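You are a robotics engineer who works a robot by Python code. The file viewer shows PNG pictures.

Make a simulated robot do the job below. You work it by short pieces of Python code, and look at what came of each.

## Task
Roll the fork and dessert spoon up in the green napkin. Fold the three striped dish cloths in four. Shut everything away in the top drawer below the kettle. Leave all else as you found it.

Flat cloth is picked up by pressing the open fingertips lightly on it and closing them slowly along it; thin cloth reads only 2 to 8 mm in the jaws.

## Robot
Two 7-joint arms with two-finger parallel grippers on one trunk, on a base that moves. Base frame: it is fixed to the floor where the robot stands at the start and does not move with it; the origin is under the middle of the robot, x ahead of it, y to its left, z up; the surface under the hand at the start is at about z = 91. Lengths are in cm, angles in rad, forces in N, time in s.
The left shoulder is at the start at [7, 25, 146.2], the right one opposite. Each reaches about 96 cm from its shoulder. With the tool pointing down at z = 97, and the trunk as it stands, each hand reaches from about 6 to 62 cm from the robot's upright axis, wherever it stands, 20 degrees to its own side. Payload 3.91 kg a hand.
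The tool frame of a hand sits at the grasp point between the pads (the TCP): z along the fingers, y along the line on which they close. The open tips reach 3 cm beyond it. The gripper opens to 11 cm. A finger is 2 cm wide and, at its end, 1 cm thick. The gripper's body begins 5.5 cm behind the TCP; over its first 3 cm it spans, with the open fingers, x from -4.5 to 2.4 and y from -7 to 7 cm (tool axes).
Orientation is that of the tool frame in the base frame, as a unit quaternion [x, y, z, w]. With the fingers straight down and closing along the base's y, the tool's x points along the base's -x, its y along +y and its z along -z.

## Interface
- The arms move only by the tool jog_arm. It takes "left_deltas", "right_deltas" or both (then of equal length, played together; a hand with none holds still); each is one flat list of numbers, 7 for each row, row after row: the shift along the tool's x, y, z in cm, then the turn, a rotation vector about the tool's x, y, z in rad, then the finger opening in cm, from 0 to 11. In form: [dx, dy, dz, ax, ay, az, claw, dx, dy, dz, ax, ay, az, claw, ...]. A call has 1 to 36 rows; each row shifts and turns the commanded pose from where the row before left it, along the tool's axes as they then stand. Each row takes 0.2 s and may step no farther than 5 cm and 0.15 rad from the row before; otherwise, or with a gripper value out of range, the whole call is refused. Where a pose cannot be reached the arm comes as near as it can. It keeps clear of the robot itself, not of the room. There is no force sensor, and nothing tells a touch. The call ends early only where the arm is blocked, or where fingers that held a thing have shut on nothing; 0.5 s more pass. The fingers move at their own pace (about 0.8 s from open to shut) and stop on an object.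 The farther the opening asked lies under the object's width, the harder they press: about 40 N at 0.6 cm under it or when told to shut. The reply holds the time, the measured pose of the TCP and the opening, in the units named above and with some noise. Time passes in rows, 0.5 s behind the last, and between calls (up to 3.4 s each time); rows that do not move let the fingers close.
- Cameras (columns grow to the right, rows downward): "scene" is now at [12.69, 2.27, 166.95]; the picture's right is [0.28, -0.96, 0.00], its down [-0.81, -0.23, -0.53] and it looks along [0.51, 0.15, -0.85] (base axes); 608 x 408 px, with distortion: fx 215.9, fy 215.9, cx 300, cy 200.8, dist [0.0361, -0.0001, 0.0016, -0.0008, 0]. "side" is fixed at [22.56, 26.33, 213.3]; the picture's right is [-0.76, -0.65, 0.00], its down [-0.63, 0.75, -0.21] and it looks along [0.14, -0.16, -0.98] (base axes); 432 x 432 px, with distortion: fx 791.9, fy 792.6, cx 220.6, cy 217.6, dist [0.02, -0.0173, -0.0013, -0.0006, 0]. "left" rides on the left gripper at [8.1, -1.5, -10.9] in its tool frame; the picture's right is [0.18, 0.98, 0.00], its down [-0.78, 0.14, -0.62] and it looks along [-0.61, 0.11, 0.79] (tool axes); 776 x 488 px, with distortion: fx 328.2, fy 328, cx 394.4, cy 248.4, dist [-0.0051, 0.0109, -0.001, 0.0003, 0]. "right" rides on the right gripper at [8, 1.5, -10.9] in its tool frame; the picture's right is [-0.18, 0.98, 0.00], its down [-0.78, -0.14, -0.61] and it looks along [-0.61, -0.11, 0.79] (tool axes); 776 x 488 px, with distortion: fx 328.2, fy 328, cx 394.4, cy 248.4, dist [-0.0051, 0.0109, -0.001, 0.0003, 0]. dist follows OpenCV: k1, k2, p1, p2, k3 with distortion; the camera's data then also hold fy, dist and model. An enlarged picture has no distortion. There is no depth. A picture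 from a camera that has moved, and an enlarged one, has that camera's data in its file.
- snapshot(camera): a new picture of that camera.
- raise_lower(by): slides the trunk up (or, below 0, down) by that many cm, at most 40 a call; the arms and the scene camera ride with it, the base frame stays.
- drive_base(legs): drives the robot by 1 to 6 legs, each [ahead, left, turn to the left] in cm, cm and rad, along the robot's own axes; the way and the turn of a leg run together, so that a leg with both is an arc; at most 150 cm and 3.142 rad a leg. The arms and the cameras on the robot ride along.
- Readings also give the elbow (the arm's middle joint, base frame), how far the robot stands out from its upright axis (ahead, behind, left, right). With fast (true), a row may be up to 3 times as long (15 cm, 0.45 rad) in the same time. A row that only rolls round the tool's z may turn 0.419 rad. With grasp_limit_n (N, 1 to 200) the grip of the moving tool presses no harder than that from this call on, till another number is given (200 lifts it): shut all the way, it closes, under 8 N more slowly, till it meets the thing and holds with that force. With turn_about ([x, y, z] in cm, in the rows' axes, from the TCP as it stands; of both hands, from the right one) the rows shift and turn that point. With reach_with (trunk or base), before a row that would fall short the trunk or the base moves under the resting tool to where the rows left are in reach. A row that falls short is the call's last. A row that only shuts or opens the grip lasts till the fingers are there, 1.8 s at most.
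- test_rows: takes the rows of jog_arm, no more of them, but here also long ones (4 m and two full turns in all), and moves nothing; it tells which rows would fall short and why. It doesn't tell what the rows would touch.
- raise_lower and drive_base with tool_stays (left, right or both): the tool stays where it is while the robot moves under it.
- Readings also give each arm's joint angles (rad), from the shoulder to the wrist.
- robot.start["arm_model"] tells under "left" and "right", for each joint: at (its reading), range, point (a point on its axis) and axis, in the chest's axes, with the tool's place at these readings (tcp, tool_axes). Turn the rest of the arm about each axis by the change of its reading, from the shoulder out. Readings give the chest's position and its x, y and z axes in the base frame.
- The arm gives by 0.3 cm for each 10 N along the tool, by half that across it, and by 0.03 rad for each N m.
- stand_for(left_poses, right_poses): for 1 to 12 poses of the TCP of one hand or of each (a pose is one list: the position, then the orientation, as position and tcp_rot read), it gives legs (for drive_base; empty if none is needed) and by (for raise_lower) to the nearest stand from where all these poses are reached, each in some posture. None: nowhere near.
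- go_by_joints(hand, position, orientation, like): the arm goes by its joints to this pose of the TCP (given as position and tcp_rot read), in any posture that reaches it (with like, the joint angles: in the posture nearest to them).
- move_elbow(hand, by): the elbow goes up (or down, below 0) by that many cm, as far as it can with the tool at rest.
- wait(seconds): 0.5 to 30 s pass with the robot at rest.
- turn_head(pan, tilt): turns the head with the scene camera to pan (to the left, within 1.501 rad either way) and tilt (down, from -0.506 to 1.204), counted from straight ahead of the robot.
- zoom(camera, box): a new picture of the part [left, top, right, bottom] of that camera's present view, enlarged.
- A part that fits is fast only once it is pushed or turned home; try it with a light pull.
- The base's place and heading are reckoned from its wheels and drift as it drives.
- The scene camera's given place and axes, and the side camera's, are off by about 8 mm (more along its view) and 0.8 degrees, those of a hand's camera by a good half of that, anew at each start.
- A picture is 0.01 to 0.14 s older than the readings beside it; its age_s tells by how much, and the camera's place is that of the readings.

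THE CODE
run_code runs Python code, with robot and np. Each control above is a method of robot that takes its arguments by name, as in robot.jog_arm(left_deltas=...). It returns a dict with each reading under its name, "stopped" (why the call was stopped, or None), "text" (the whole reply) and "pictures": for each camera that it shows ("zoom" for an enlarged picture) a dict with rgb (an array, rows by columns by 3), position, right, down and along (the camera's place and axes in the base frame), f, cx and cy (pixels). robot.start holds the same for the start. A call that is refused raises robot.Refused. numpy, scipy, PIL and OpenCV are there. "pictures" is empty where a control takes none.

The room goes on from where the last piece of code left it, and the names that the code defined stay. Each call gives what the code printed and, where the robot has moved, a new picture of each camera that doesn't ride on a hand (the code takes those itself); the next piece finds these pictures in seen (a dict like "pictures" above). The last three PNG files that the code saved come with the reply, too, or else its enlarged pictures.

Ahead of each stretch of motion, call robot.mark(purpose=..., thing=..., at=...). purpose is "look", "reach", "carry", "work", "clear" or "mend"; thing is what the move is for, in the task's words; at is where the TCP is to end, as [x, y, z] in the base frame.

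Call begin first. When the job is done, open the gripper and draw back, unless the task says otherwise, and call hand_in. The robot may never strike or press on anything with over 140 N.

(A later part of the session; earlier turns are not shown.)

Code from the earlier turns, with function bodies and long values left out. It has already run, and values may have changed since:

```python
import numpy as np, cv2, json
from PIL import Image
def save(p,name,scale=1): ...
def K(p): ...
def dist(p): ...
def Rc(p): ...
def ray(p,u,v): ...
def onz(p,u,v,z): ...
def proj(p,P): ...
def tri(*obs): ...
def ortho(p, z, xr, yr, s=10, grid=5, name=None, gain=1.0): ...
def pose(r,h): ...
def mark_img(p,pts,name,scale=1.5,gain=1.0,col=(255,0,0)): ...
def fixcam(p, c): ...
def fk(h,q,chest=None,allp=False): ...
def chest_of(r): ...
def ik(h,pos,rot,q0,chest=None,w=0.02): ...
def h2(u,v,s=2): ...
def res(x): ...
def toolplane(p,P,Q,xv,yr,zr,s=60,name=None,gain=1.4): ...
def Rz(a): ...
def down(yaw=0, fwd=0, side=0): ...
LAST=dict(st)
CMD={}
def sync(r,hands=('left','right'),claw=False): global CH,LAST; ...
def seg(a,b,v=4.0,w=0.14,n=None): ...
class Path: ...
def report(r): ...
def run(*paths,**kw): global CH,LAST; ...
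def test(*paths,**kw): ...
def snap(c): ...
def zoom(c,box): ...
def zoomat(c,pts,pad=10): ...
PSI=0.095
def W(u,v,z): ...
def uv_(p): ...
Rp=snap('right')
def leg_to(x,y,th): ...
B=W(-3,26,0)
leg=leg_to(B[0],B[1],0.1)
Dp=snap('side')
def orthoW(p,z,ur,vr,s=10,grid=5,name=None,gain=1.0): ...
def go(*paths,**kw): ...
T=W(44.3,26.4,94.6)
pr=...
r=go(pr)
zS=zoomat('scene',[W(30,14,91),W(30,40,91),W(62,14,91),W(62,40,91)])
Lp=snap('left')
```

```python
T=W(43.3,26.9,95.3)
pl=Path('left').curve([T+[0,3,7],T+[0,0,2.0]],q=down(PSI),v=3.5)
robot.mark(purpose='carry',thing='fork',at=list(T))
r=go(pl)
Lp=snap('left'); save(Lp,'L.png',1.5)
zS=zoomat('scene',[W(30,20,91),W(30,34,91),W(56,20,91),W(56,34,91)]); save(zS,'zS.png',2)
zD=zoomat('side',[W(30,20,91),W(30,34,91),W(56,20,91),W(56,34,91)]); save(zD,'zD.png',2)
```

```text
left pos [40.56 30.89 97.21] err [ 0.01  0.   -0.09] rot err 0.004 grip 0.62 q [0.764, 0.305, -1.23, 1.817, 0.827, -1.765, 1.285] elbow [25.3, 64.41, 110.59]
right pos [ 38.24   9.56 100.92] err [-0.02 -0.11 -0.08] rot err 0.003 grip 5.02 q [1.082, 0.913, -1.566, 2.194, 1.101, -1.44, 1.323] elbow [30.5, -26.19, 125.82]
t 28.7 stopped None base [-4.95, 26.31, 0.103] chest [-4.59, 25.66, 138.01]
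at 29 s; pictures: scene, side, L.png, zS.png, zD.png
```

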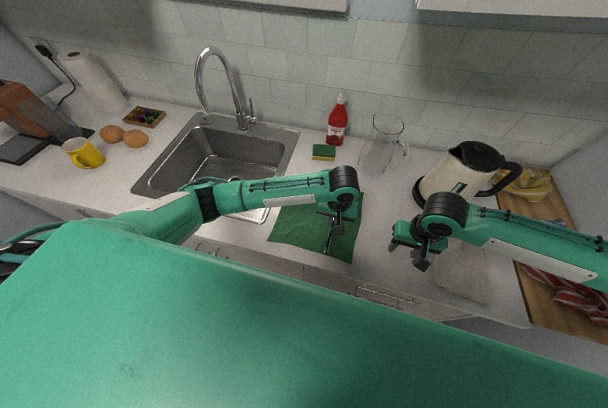

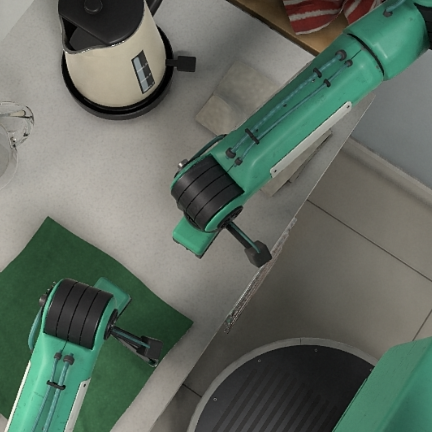

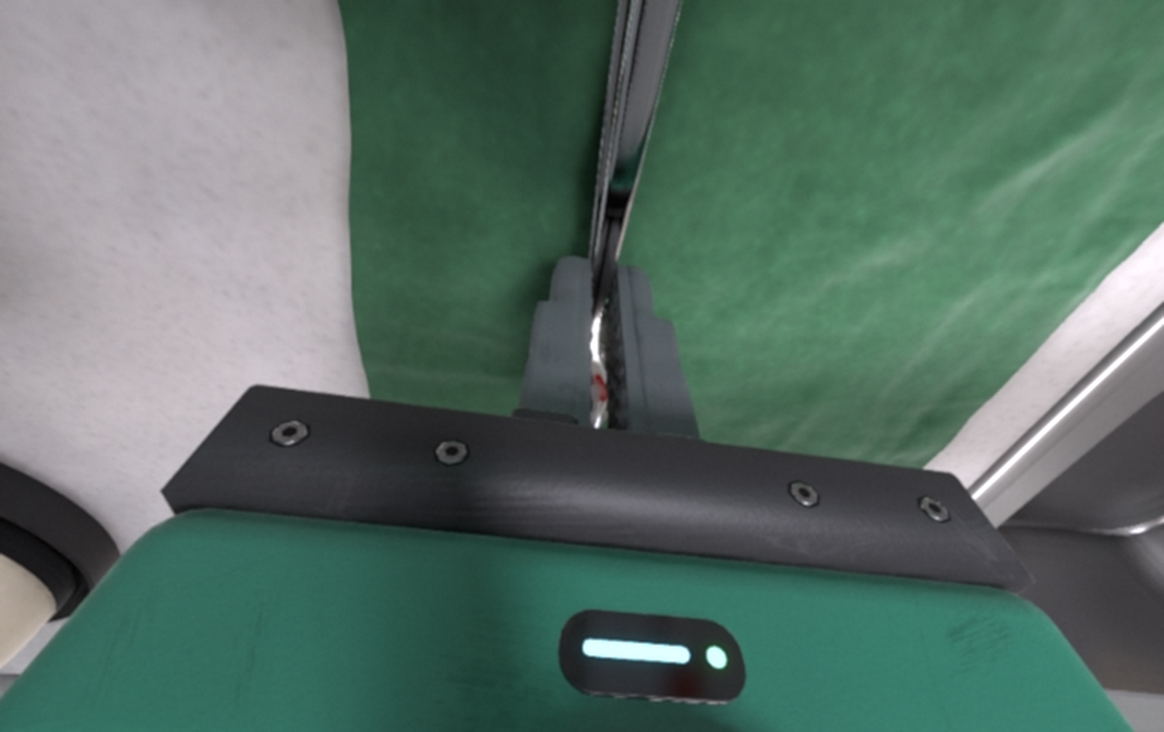

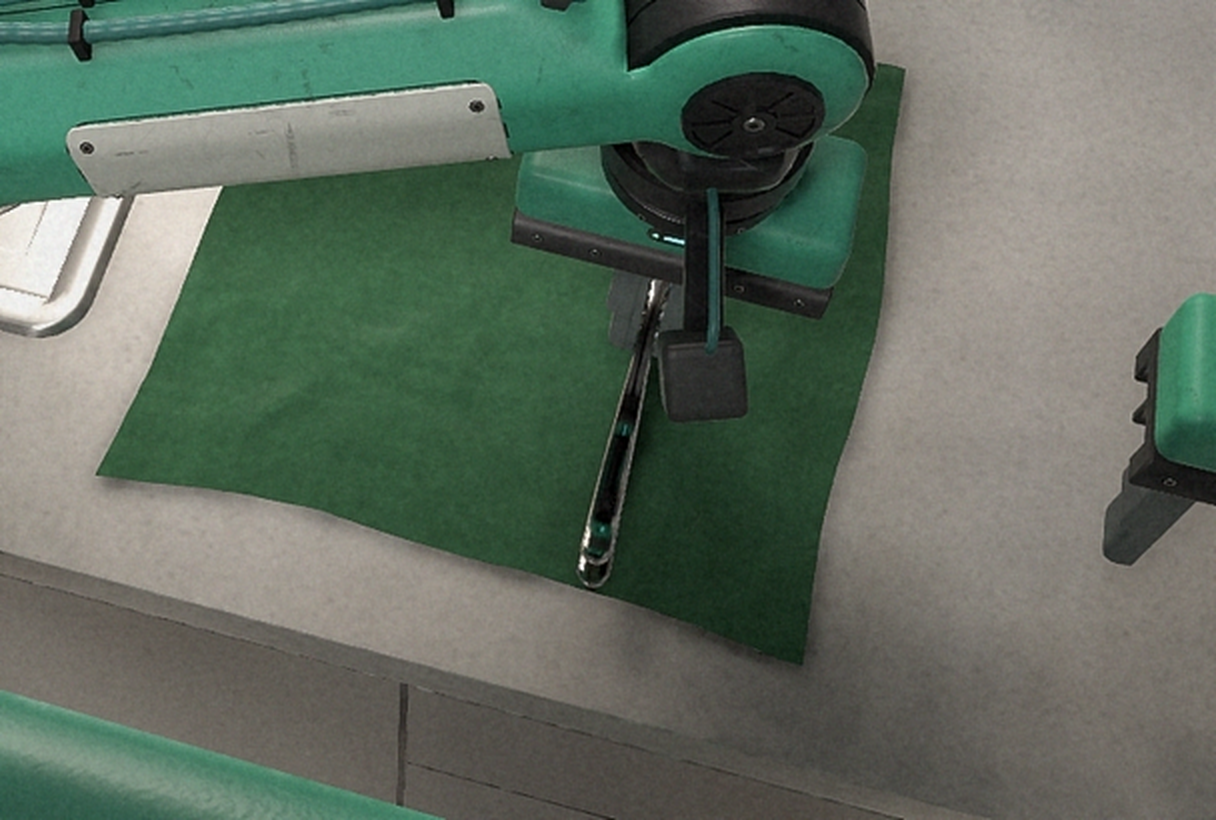

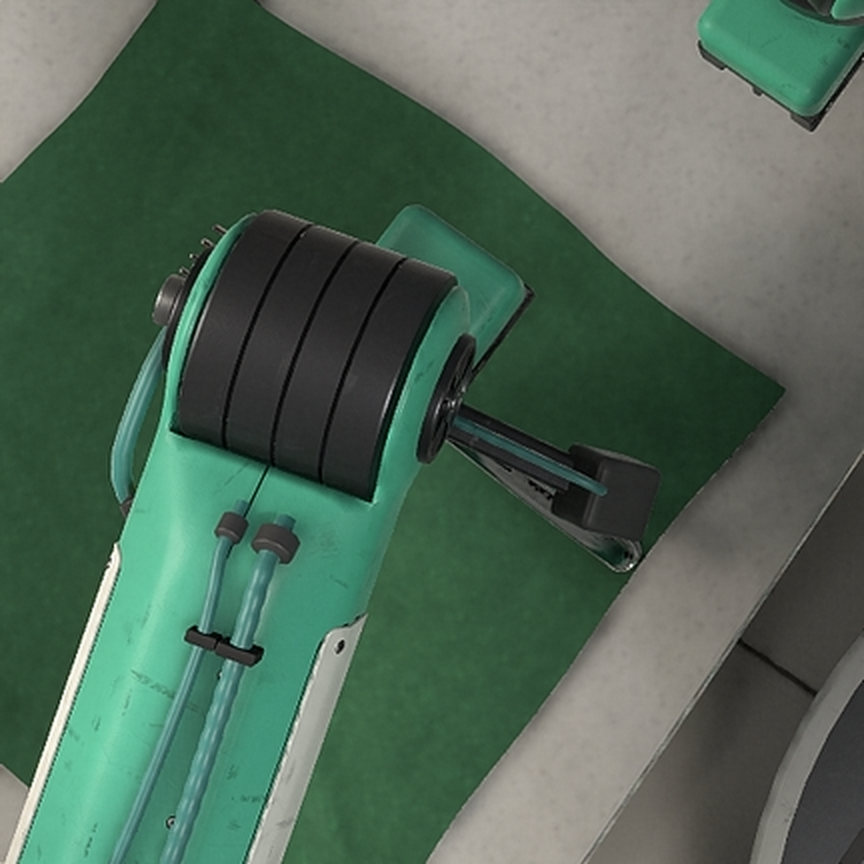

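```python
T=W(43.65,26.7,95.35)
pl=Path('left').to(T,v=0.7).hold(1).to(c=1.5).to(c=2.2).to(d=[0,0,3],v=1.5).curve([T+[0,0,6],W(56.5,21,102),W(56.5,20.7,98.5)],c=3.2,v=3.5)
n=len(pl.L)
pr=Path('right').hold(n-2).curve([W(38.5,19,102),W(38.5,20.3,98.5)],c=3.2,v=3.5)
robot.mark(purpose='carry',thing='fork',at=list(T))
r=go(pl,pr)
Lp=snap('left'); orthoW(Lp,91.2,(46,66),(10,34),s=30,grid=1,name='o1.png')
Rp=snap('right'); orthoW(Rp,91.2,(28,52),(10,34),s=30,grid=1,name='o2.png',gain=1.2)
zS=zoomat('scene',[W(30,14,91),W(30,34,91),W(62,14,91),W(62,34,91)]); save(zS,'zS.png',2)
```

```text
left pos [54.3  25.97 98.4 ] err [ 0.02  0.   -0.1 ] rot err 0.004 grip 3.04 q [0.937, 0.066, -1.183, 1.307, 0.869, -1.677, 1.063] elbow [31.7, 55.5, 115.0]
right pos [36.34 23.82 98.39] err [-0.06 -0.04 -0.11] rot err 0.005 grip 3.22 q [1.042, 0.517, -1.593, 2.046, 1.03, -1.536, 1.555] elbow [37.1, -13.09, 120.02]
t 32.6 stopped None base [-4.95, 26.31, 0.103] chest [-4.53, 25.73, 138.08]
at 33 s; pictures: scene, side, o1.png, o2.png, zS.png
```

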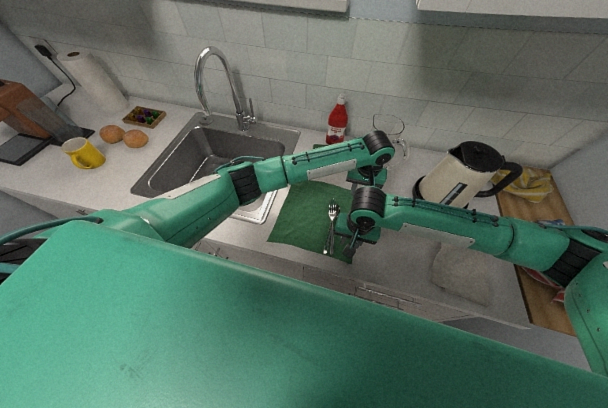

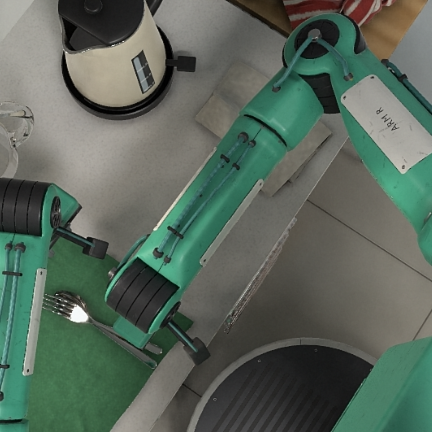

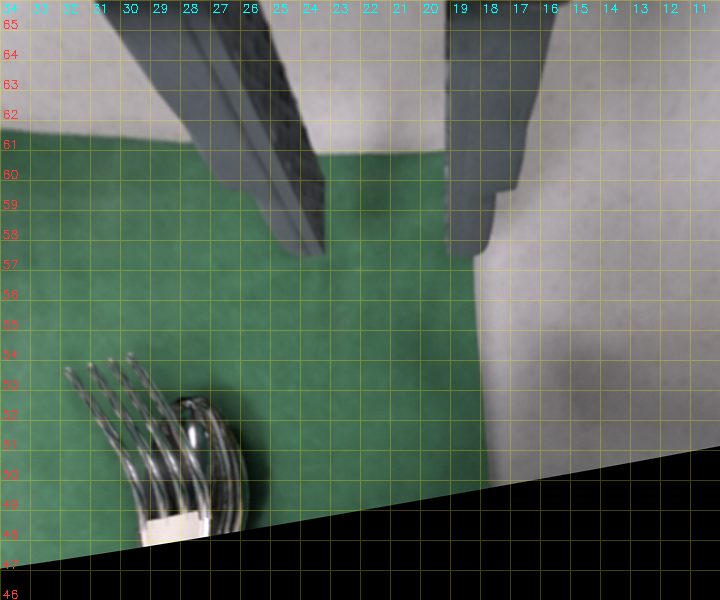

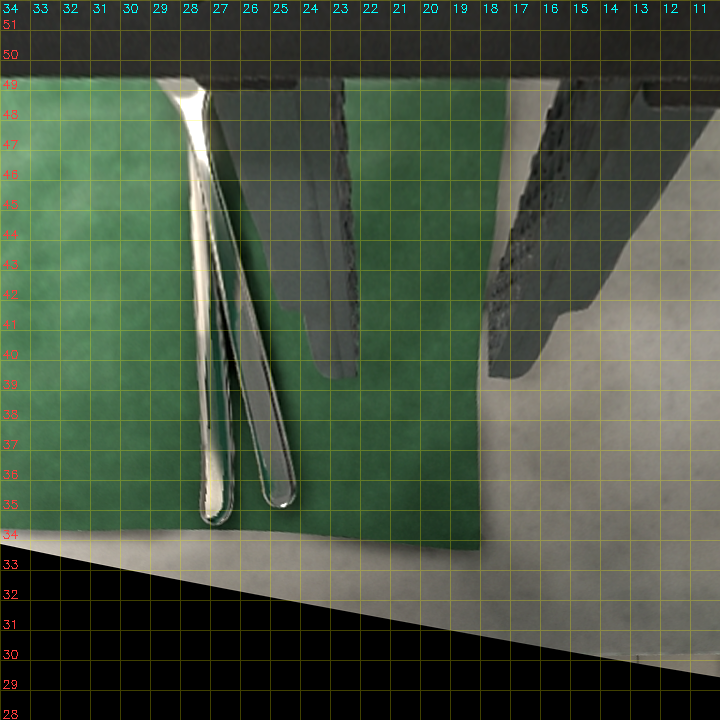

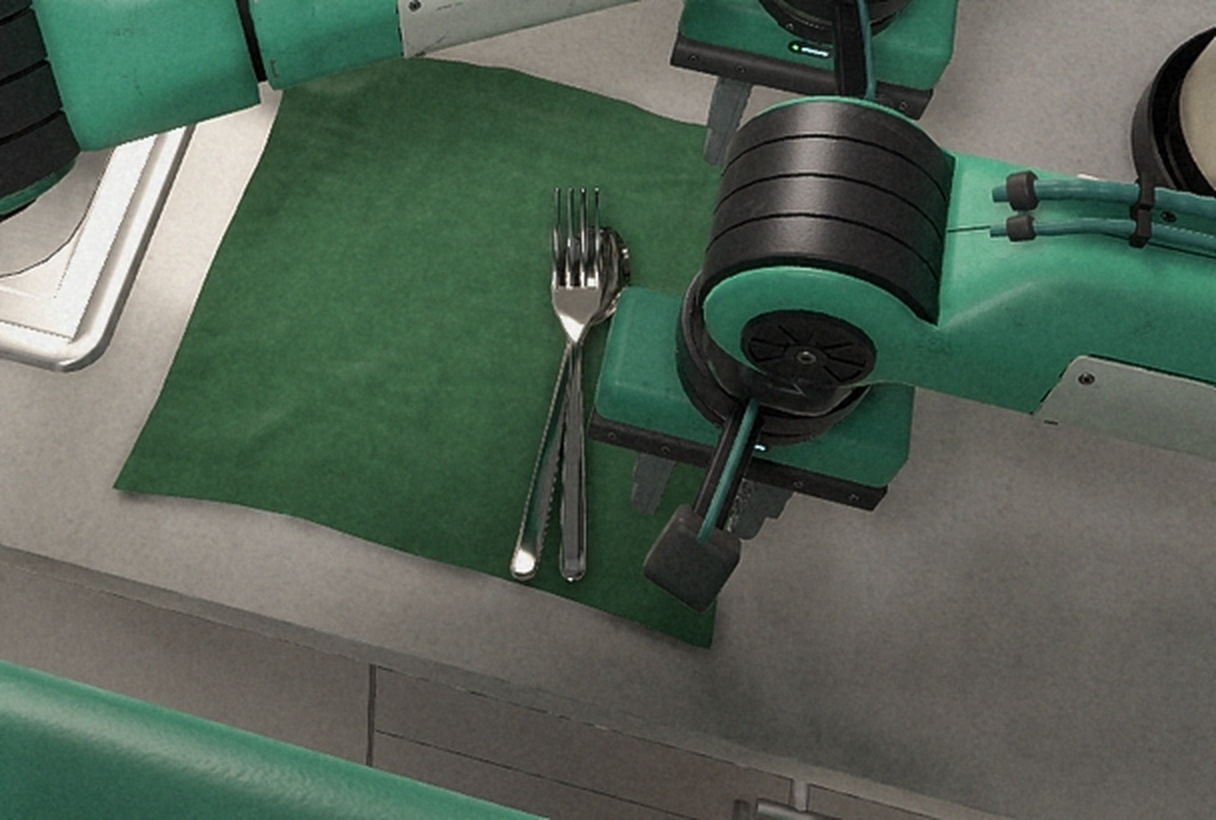

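```python
pl=Path('left').to(W(56.5,20.45,95),v=2).to(W(56.5,20.45,93.9),v=0.5).hold(1)
pr=Path('right').to(W(38.5,20.4,95),v=2).to(W(38.5,20.4,93.9),v=0.5).hold(1)
robot.mark(purpose='reach',thing='green napkin',at=list(W(56.5,20.45,93.9)))
r=go(pl,pr)
Lp=snap('left'); save(Lp,'L.png',1.2); Rp=snap('right'); save(Rp,'R.png',1.2)
```

```text
left pos [54.3  25.67 93.78] err [-0.01 -0.05 -0.12] rot err 0.004 grip 3.04 q [0.894, 0.045, -1.208, 1.22, 0.829, -1.592, 1.026] elbow [30.79, 54.61, 113.63]
right pos [36.42 23.84 94.24] err [ 0.03 -0.12  0.34] rot err 0.005 grip 3.22 q [0.997, 0.504, -1.637, 1.974, 0.963, -1.468, 1.529] elbow [36.28, -12.8, 118.5]
t 34.0 stopped None base [-4.95, 26.31, 0.103] chest [-4.67, 25.68, 138.1]
at 34 s; pictures: scene, side, L.png, R.png
```

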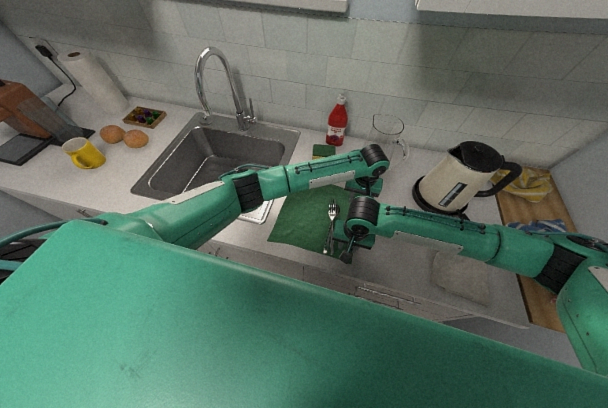

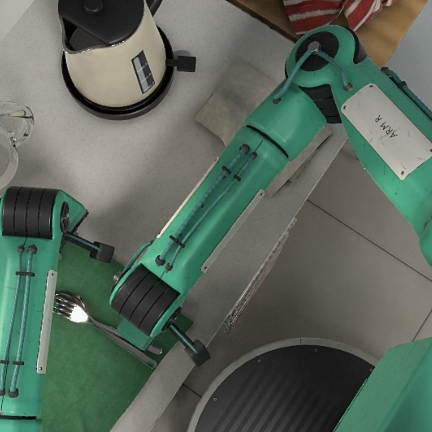

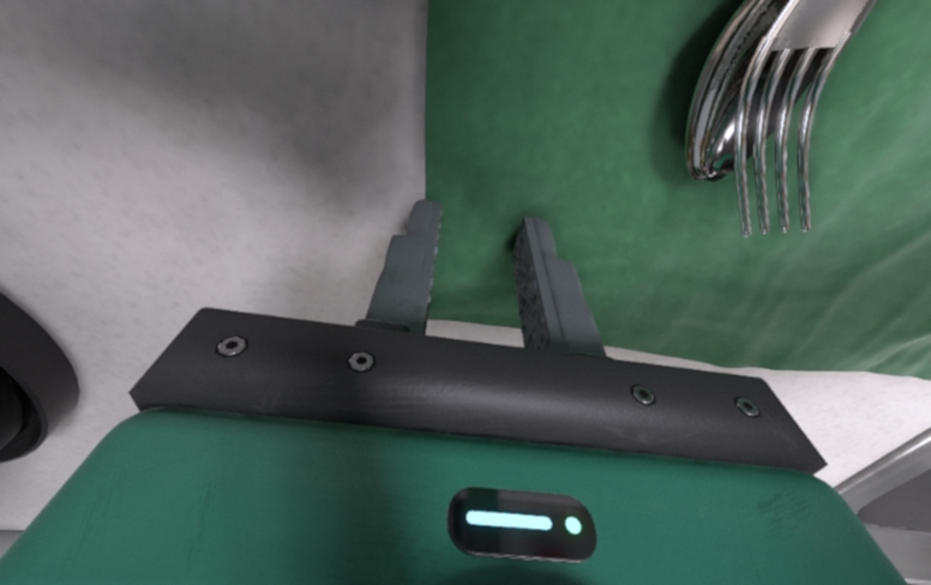

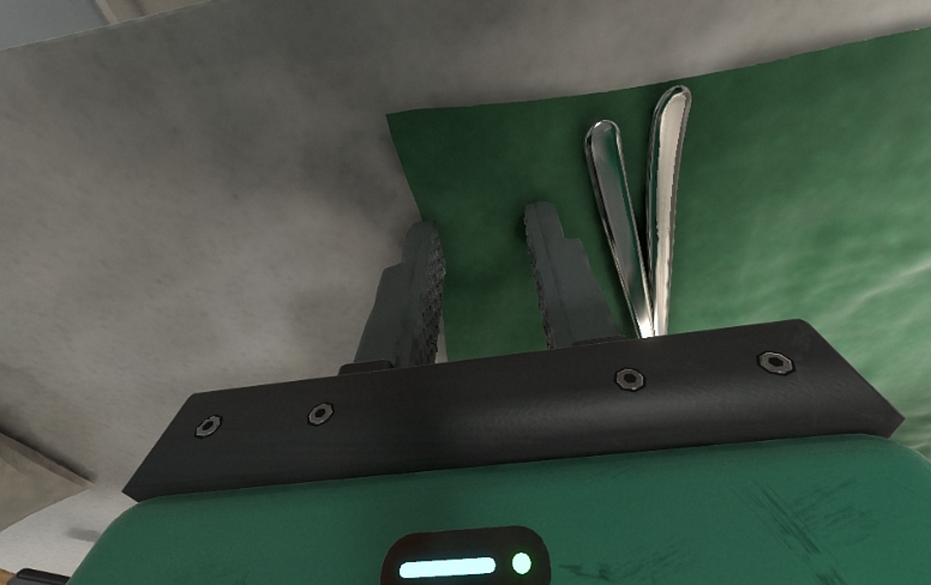

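```python
pl=Path('left').to(W(56.5,20.5,93.5),v=0.5).hold(1)
pr=Path('right').to(W(38.5,20.4,94.08),v=0.5).hold(1)
r=go(pl,pr)
```

```text
left pos [54.32 25.68 93.73] err [ 0.02 -0.09  0.23] rot err 0.003 grip 3.04 q [0.902, 0.049, -1.222, 1.22, 0.845, -1.581, 1.033] elbow [31.01, 54.8, 113.78]
right pos [36.41 23.86 94.25] err [ 0.02 -0.1   0.17] rot err 0.003 grip 3.22 q [0.997, 0.504, -1.635, 1.974, 0.965, -1.47, 1.529] elbow [36.29, -12.81, 118.41]
t 34.6 stopped None base [-4.95, 26.31, 0.103] chest [-4.67, 25.67, 138.03]
at 35 s; pictures: scene, side
```

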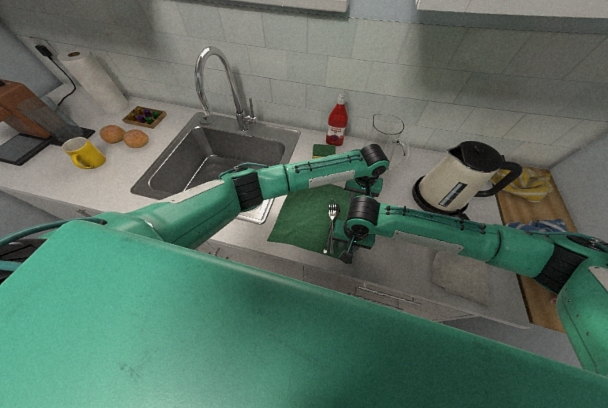

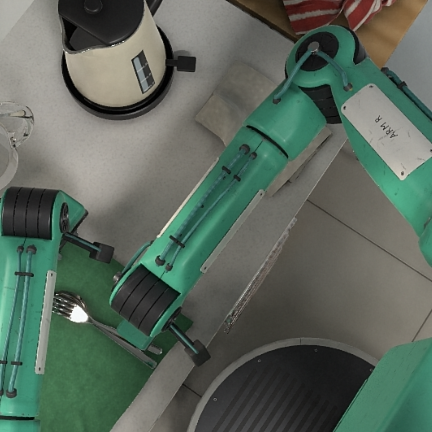

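```python
pl=Path('left').to(c=0,n=6).hold(2)
pr=Path('right').to(c=0,n=6).hold(2)
robot.mark(purpose='work',thing='green napkin',at=list(W(56.5,27,97)))
r=go(pl,pr,grasp_limit_n=40)
Lp=snap('left'); save(Lp,'L.png',1.5); Rp=snap('right'); save(Rp,'R.png',1.5)
```

```text
left pos [54.33 25.69 93.74] err [ 0.03 -0.08  0.24] rot err 0.005 grip 0.72 q [0.902, 0.051, -1.222, 1.223, 0.841, -1.58, 1.035] elbow [30.9, 54.83, 113.8]
right pos [36.4  23.98 94.29] err [0.01 0.02 0.21] rot err 0.006 grip 0.56 q [0.995, 0.504, -1.635, 1.976, 0.962, -1.468, 1.529] elbow [36.29, -12.69, 118.39]
t 42.4 stopped None base [-4.95, 26.31, 0.103] chest [-4.66, 25.71, 138.03]
at 42 s; pictures: scene, side, L.png, R.png
```

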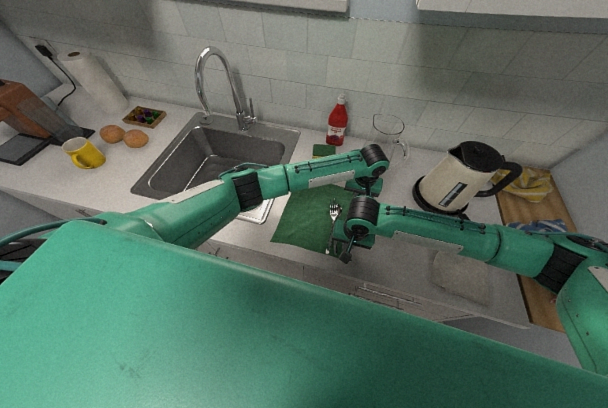

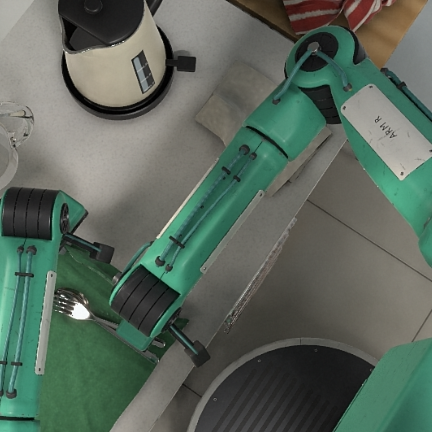

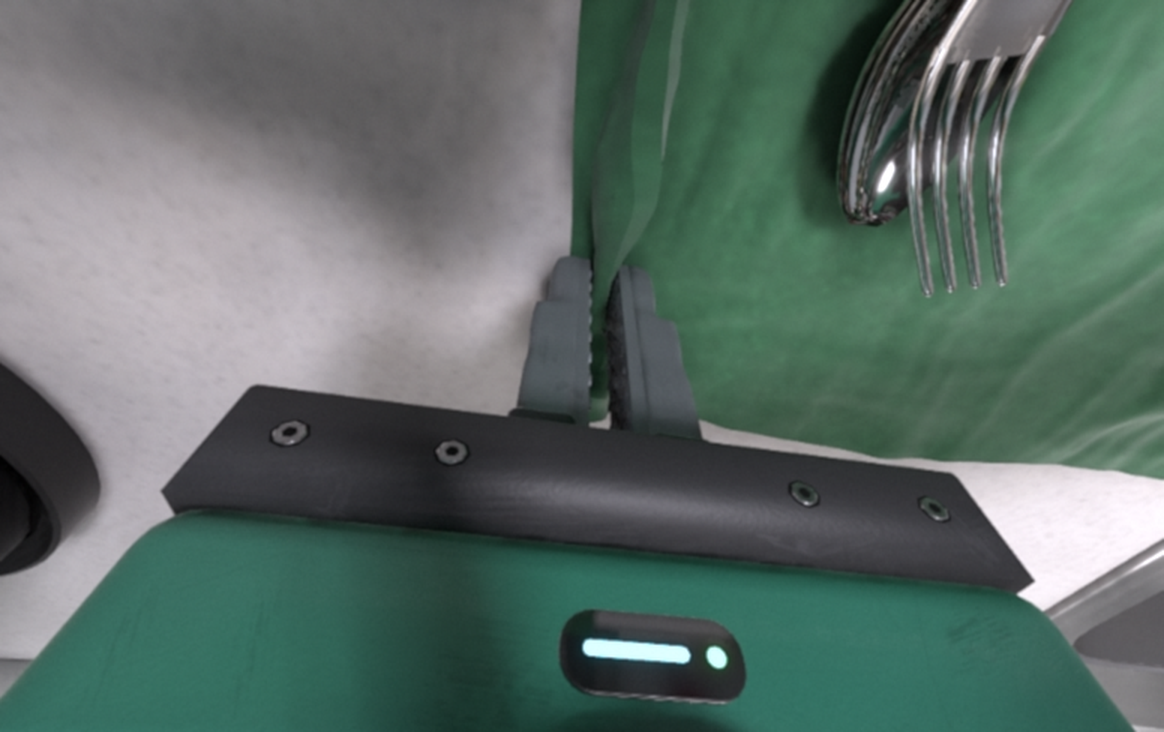

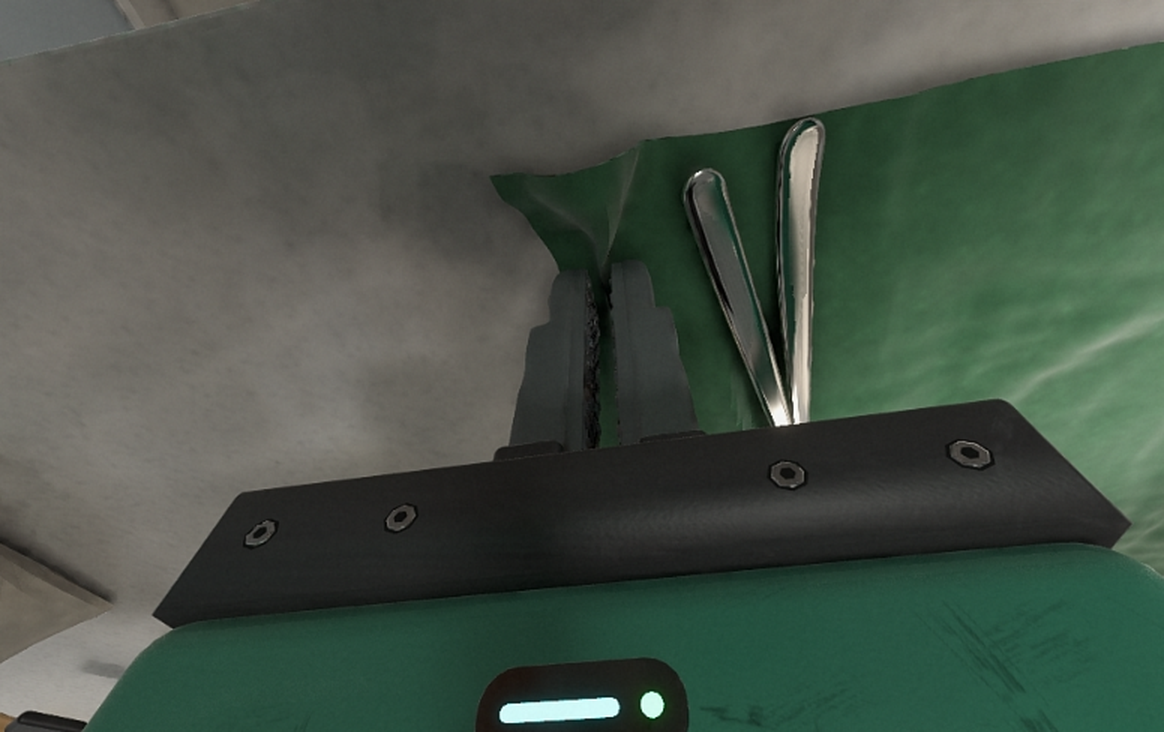

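```python
def tcp(tip,q): return np.array(tip,float)-q.apply([0,0,3])
def tipof(c): return c[0]+c[1].apply([0,0,3])
ZL,ZR=90.5,91.0   # counter height as each hand reckons it
pl=Path('left'); pr=Path('right')
arcL=[(20.6,1.0,0),(21.2,2.2,-.07),(22.3,3.2,-.16),(23.8,3.8,-.26),(25.4,4.0,-.36),(26.8,3.7,-.45),(27.8,3.0,-.52)]
arcR=[(20.5,0.9,0),(21.1,1.9,-.07),(22.1,2.7,-.16),(23.5,3.1,-.26),(25.0,3.2,-.36),(26.4,2.9,-.45),(27.4,2.3,-.52)]
for p,u,z0,arc in((pl,56.5,ZL,arcL),(pr,38.5,ZR,arcR)):
    for v,h,s_ in arc:
        q=down(PSI,side=s_); p.to(tcp(W(u,v,z0+h),q),q)
    p.hold(1)
r=go(pl,pr)
Lp=snap('left'); save(Lp,'L.png',1.3); Rp=snap('right'); save(Rp,'R.png',1.3)
zS=zoomat('scene',[W(30,14,91),W(30,34,91),W(62,14,91),W(62,34,91)]); save(zS,'zS.png',2)
```

```text
left pos [53.45 34.48 96.04] err [-0.02 -0.04 -0.06] rot err 0.004 grip 0.72 q [0.71, 0.37, -0.941, 1.503, 1.122, -1.309, 0.784] elbow [23.31, 66.9, 110.1]
right pos [35.53 32.4  95.69] err [-0.06 -0.01 -0.21] rot err 0.003 grip 0.16 q [1.215, 0.007, -1.892, 1.62, 1.26, -1.801, 1.731] elbow [41.41, 7.07, 123.49]
t 45.2 stopped None base [-4.95, 26.31, 0.103] chest [-4.58, 25.88, 137.97]
at 45 s; pictures: scene, side, L.png, R.png, zS.png
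```

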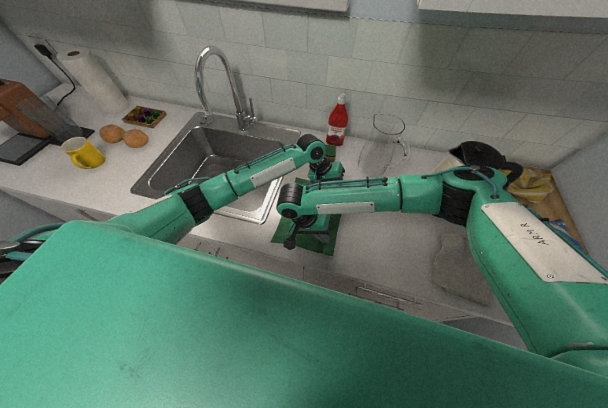

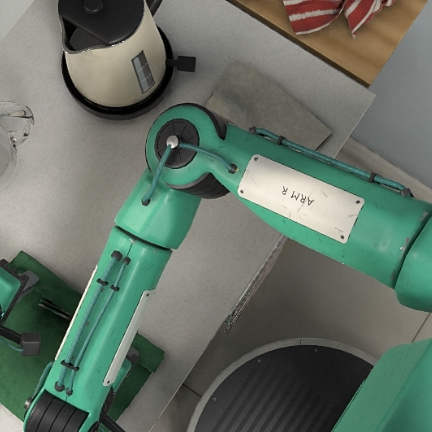

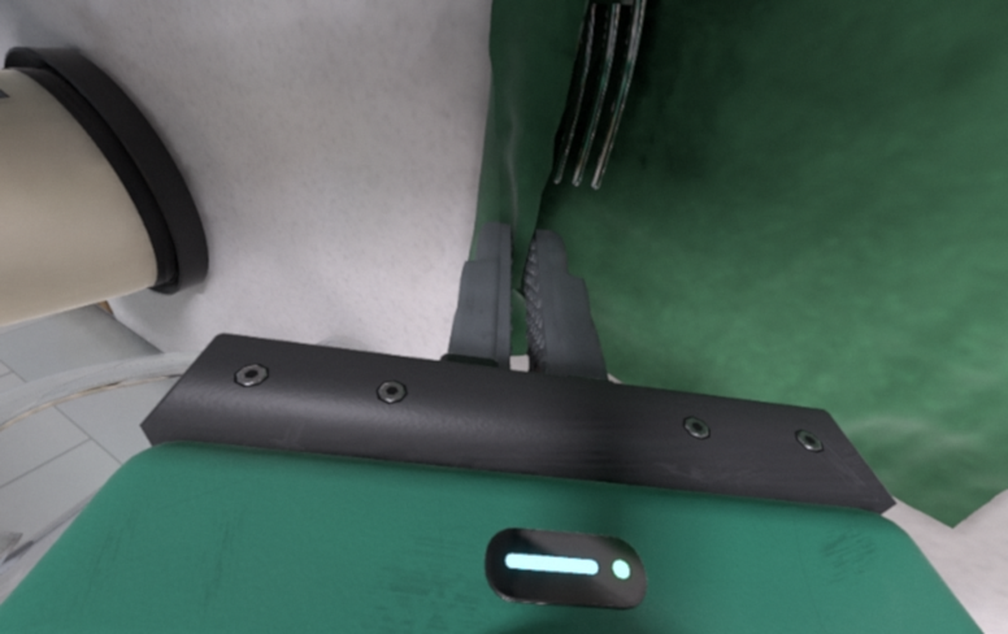

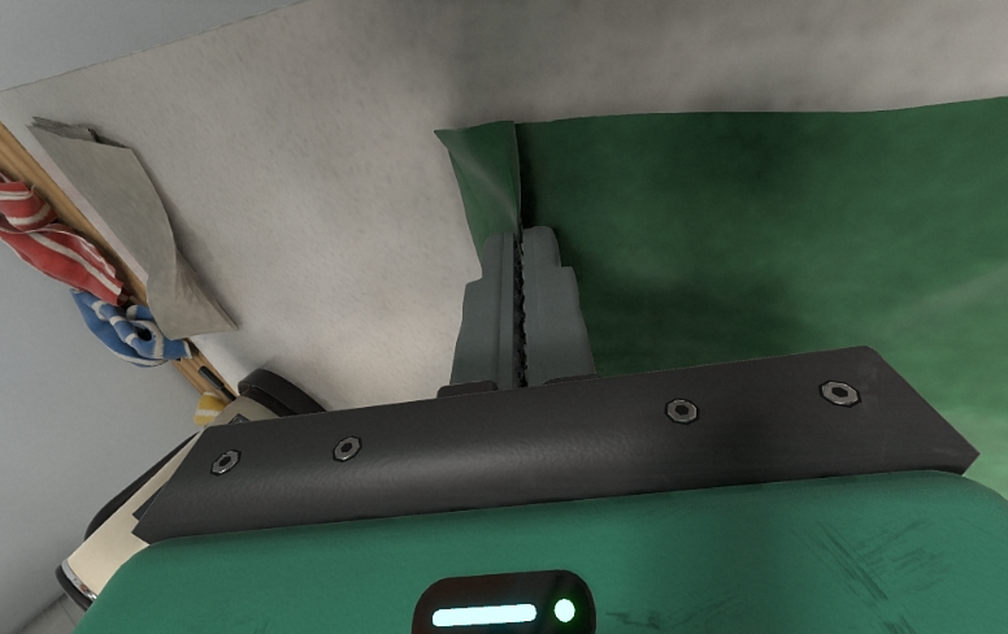

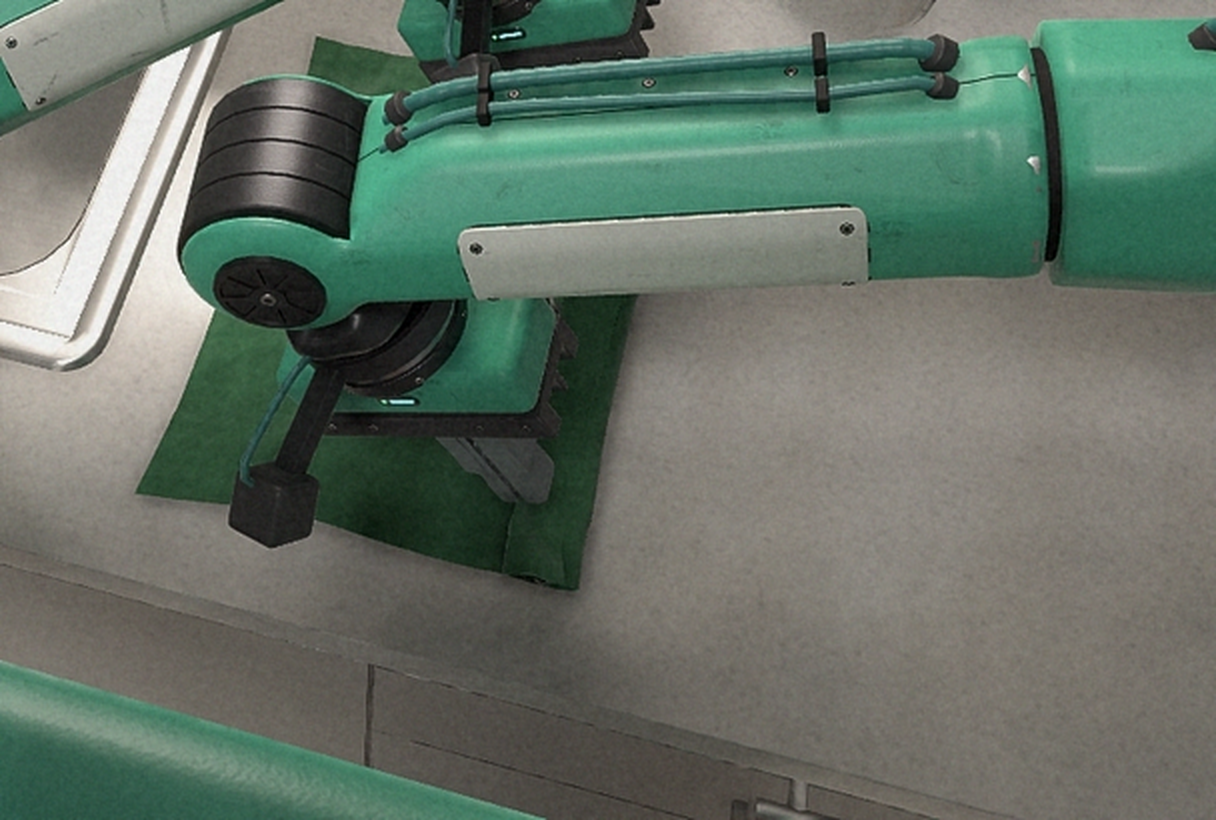

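```python
z=zoom('right',[300,70,500,260]); Image.fromarray(np.clip(z['rgb']*1.8,0,255).astype(np.uint8)).save('a.png')
z=zoom('left',[320,0,560,300]); Image.fromarray(np.clip(z['rgb']*1.5,0,255).astype(np.uint8)).save('b.png')
z=zoomat('scene',[W(32,21,91),W(32,31,91),W(42,21,93),W(42,31,93)],pad=4); Image.fromarray(np.clip(z['rgb']*2.0,0,255).astype(np.uint8)).resize((1216,820),Image.LANCZOS).save('c.png')
```

```text
at 45 s; pictures: a.png, b.png, c.png
```

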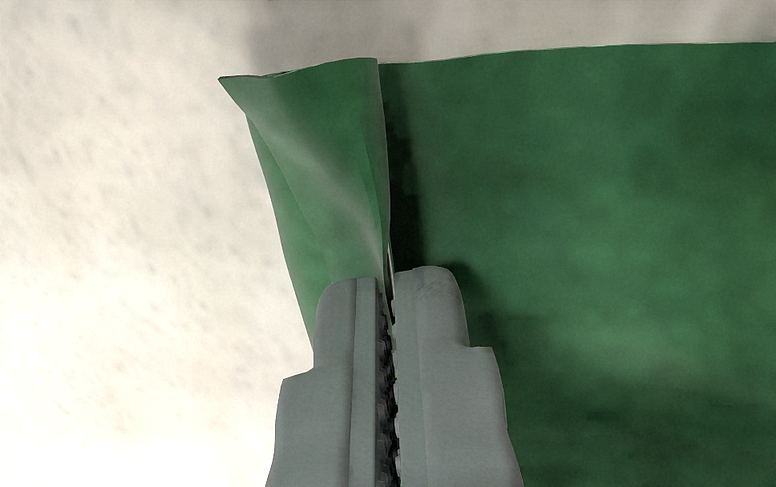

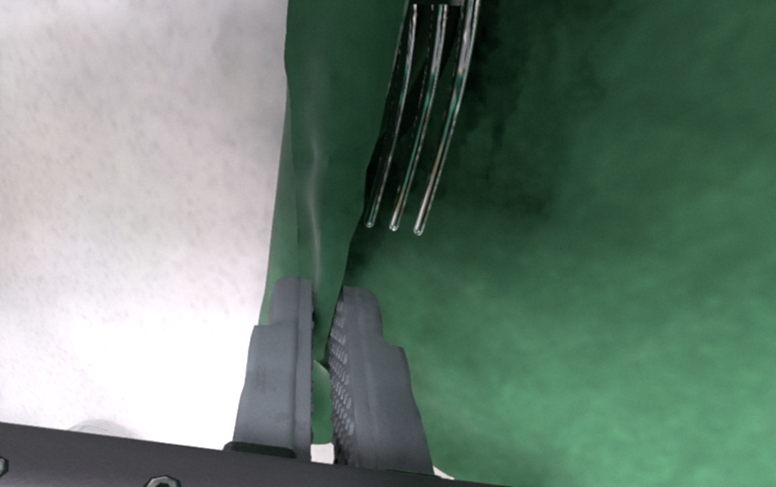

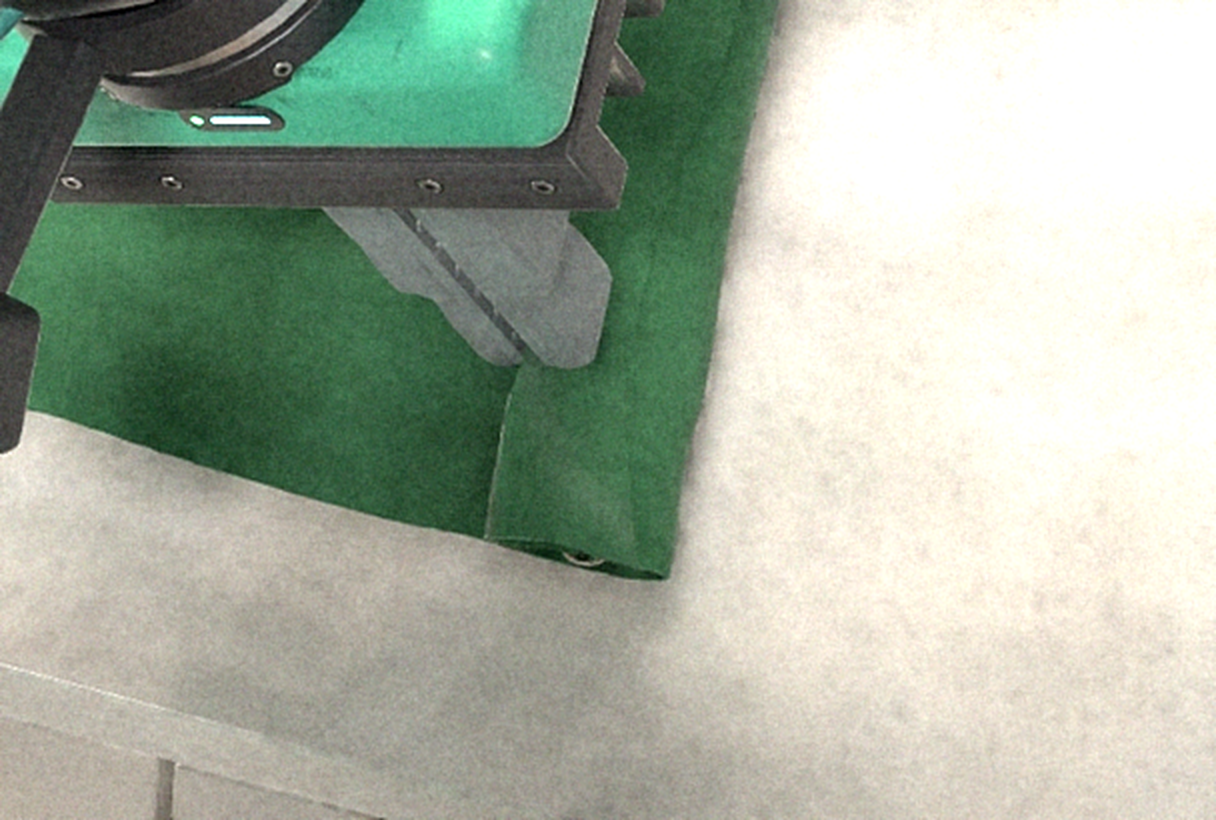

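```python
pl=Path('left'); pr=Path('right')
arcL=[(28.4,3.6,-.52),(29.4,3.8,-.52),(30.4,3.5,-.52),(31.2,2.8,-.52),(31.7,2.0,-.52)]
arcR=[(27.8,2.3,-.52),(28.3,2.2,-.52),(28.8,2.0,-.52),(29.2,1.7,-.52),(29.5,1.4,-.52)]
for p,u,z0,arc in((pl,56.5,ZL,arcL),(pr,38.5,ZR,arcR)):
    for v,h,s_ in arc:
        q=down(PSI,side=s_); p.to(tcp(W(u,v,z0+h),q),q)
    p.hold(1)
r=go(pl,pr)
def gs(p,name,g=1.5,scale=1):
    im=Image.fromarray(np.clip(p['rgb']*float(g),0,255).astype(np.uint8))
    if scale!=1: im=im.resize((int(im.width*scale),int(im.height*scale)),Image.LANCZOS)
    im.save(name)
gs(zoom('right',[250,40,550,260]),'a.png',1.8); gs(zoom('left',[250,0,560,300]),'b.png',1.5)
gs(zoomat('scene',[W(32,21,91),W(32,34,91),W(45,21,93),W(45,34,93)],pad=4),'c.png',2,2)
```

```text
left pos [53.09 38.38 95.03] err [-0.01 -0.02 -0.07] rot err 0.002 grip 0.72 q [0.682, 0.436, -0.915, 1.513, 1.157, -1.299, 0.721] elbow [21.8, 69.3, 110.1]
right pos [35.37 34.5  94.85] err [-0.02 -0.   -0.15] rot err 0.004 grip 0.16 q [1.243, -0.063, -1.944, 1.548, 1.309, -1.745, 1.733] elbow [41.28, 9.8, 124.5]
t 47.3 stopped None base [-4.95, 26.31, 0.103] chest [-4.59, 25.92, 137.98]
at 47 s; pictures: scene, side, a.png, b.png, c.png
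```

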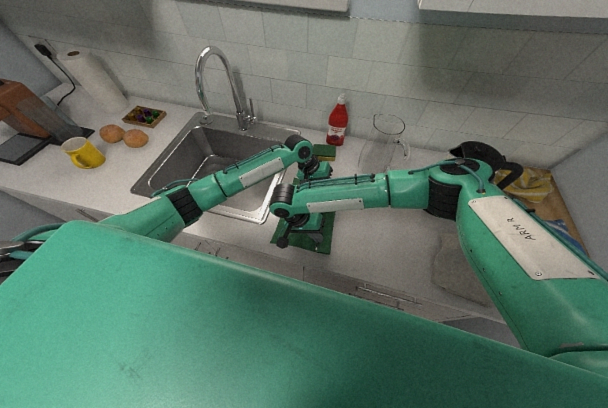

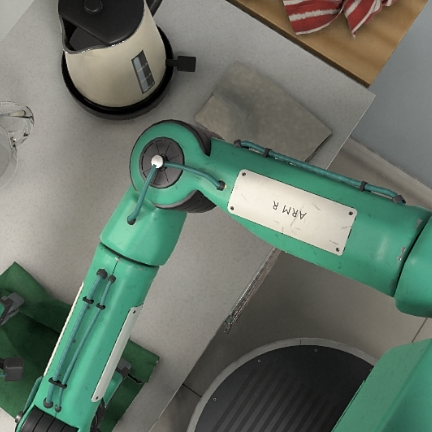

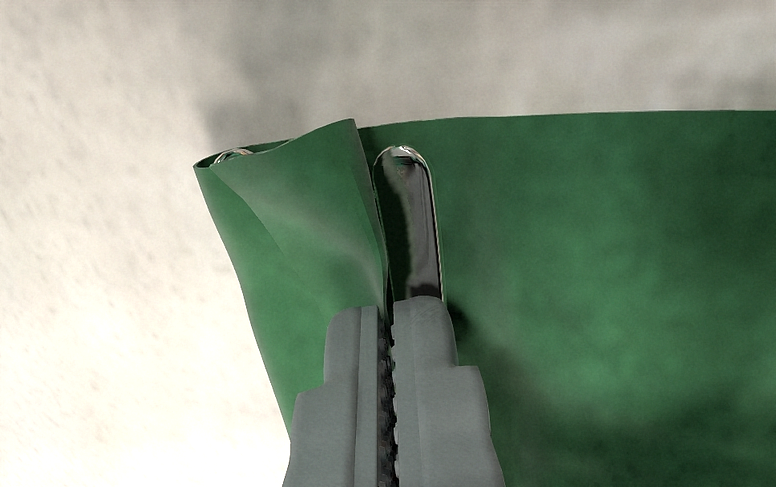

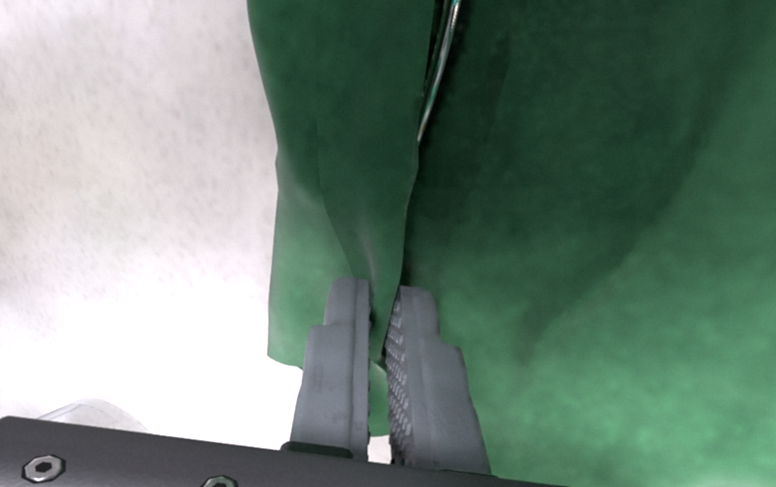

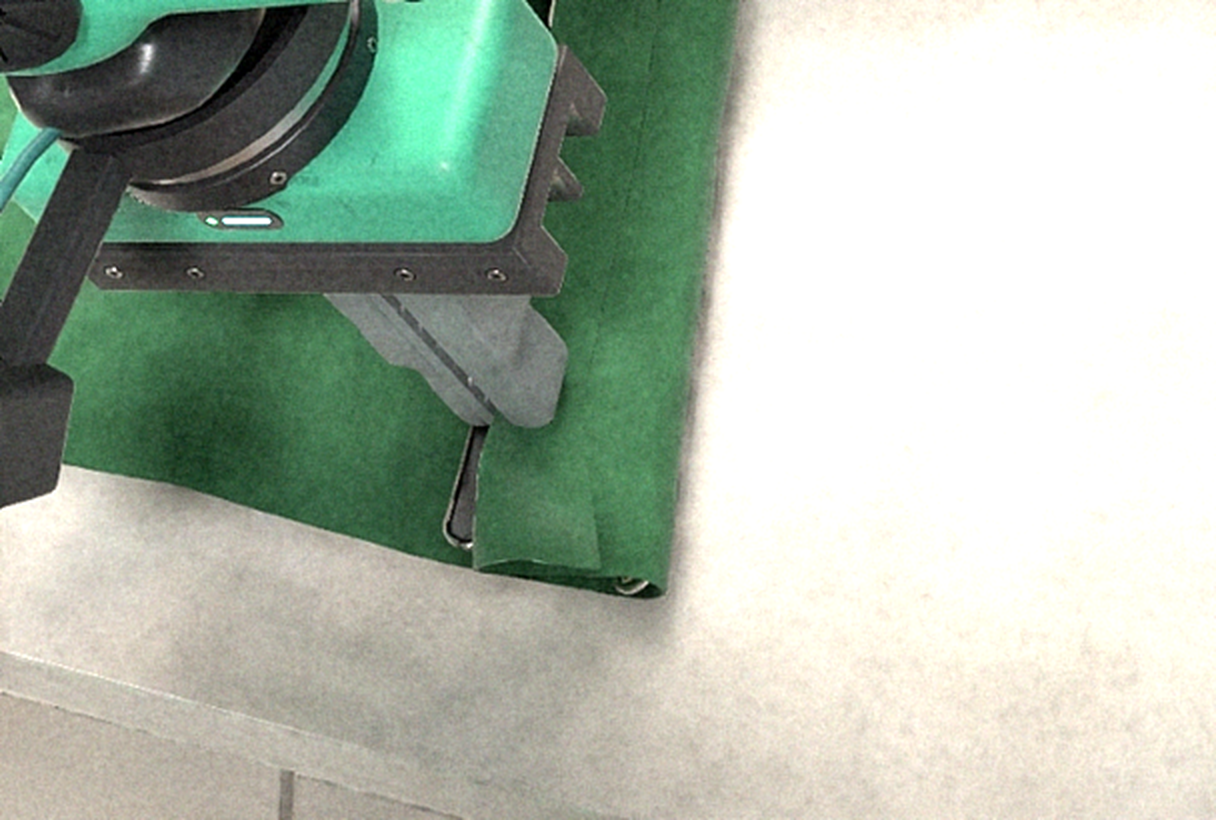

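```python
pl=Path('left'); pr=Path('right')
arcL=[(31.9,2.0,-.52),(32.1,2.0,-.52),(32.3,1.9,-.52),(32.5,1.7,-.52)]
arcR=[(29.6,2.1,-.52),(30.3,2.3,-.52),(31.0,2.3,-.52),(31.6,2.0,-.52)]
for p,u,z0,arc in((pl,56.5,ZL,arcL),(pr,38.5,ZR,arcR)):
    for v,h,s_ in arc:
        q=down(PSI,side=s_); p.to(tcp(W(u,v,z0+h),q),q)
    p.hold(1); p.to(c=1.8)
    p.to(d=W(0,0.8,1.3),v=0.8)
pl.curve([CMD['left'][0]+W(0,3,6),W(52,44,103),W(48,48,105)],q=down(PSI),c=6,v=3.5)
pr.curve([CMD['right'][0]+W(0,2,8),W(38,20,104),W(38,8,104)],q=down(PSI),c=5,v=3.5)
r=go(pl,pr)
zS=zoomat('scene',[W(30,20,91),W(30,48,91),W(62,20,91),W(62,48,91)]); gs(zS,'zS.png',1.5,2)
orthoW(zS,91.8,(28,66),(18,50),s=25,grid=2,name='o1.png',gain=1.5)
gs(zoomat('side',[W(30,22,91),W(30,36,91),W(62,22,91),W(62,36,91)]),'zD.png',1.5,2)
```

```text
left pos [ 43.21  52.29 104.93] err [-0.02 -0.05 -0.07] rot err 0.003 grip 5.98 q [0.803, 0.757, -0.991, 1.979, 1.07, -1.768, 1.002] elbow [18.89, 79.8, 117.79]
right pos [ 37.07  11.48 103.88] err [ 0.   -0.09 -0.12] rot err 0.007 grip 5.02 q [1.4, 0.852, -1.862, 2.255, 1.201, -1.325, 1.471] elbow [34.59, -24.31, 132.8]
t 56.7 stopped None base [-4.95, 26.31, 0.103] chest [-4.6, 25.82, 138.02]
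at 57 s; pictures: scene, side, zS.png, o1.png, zD.png
```

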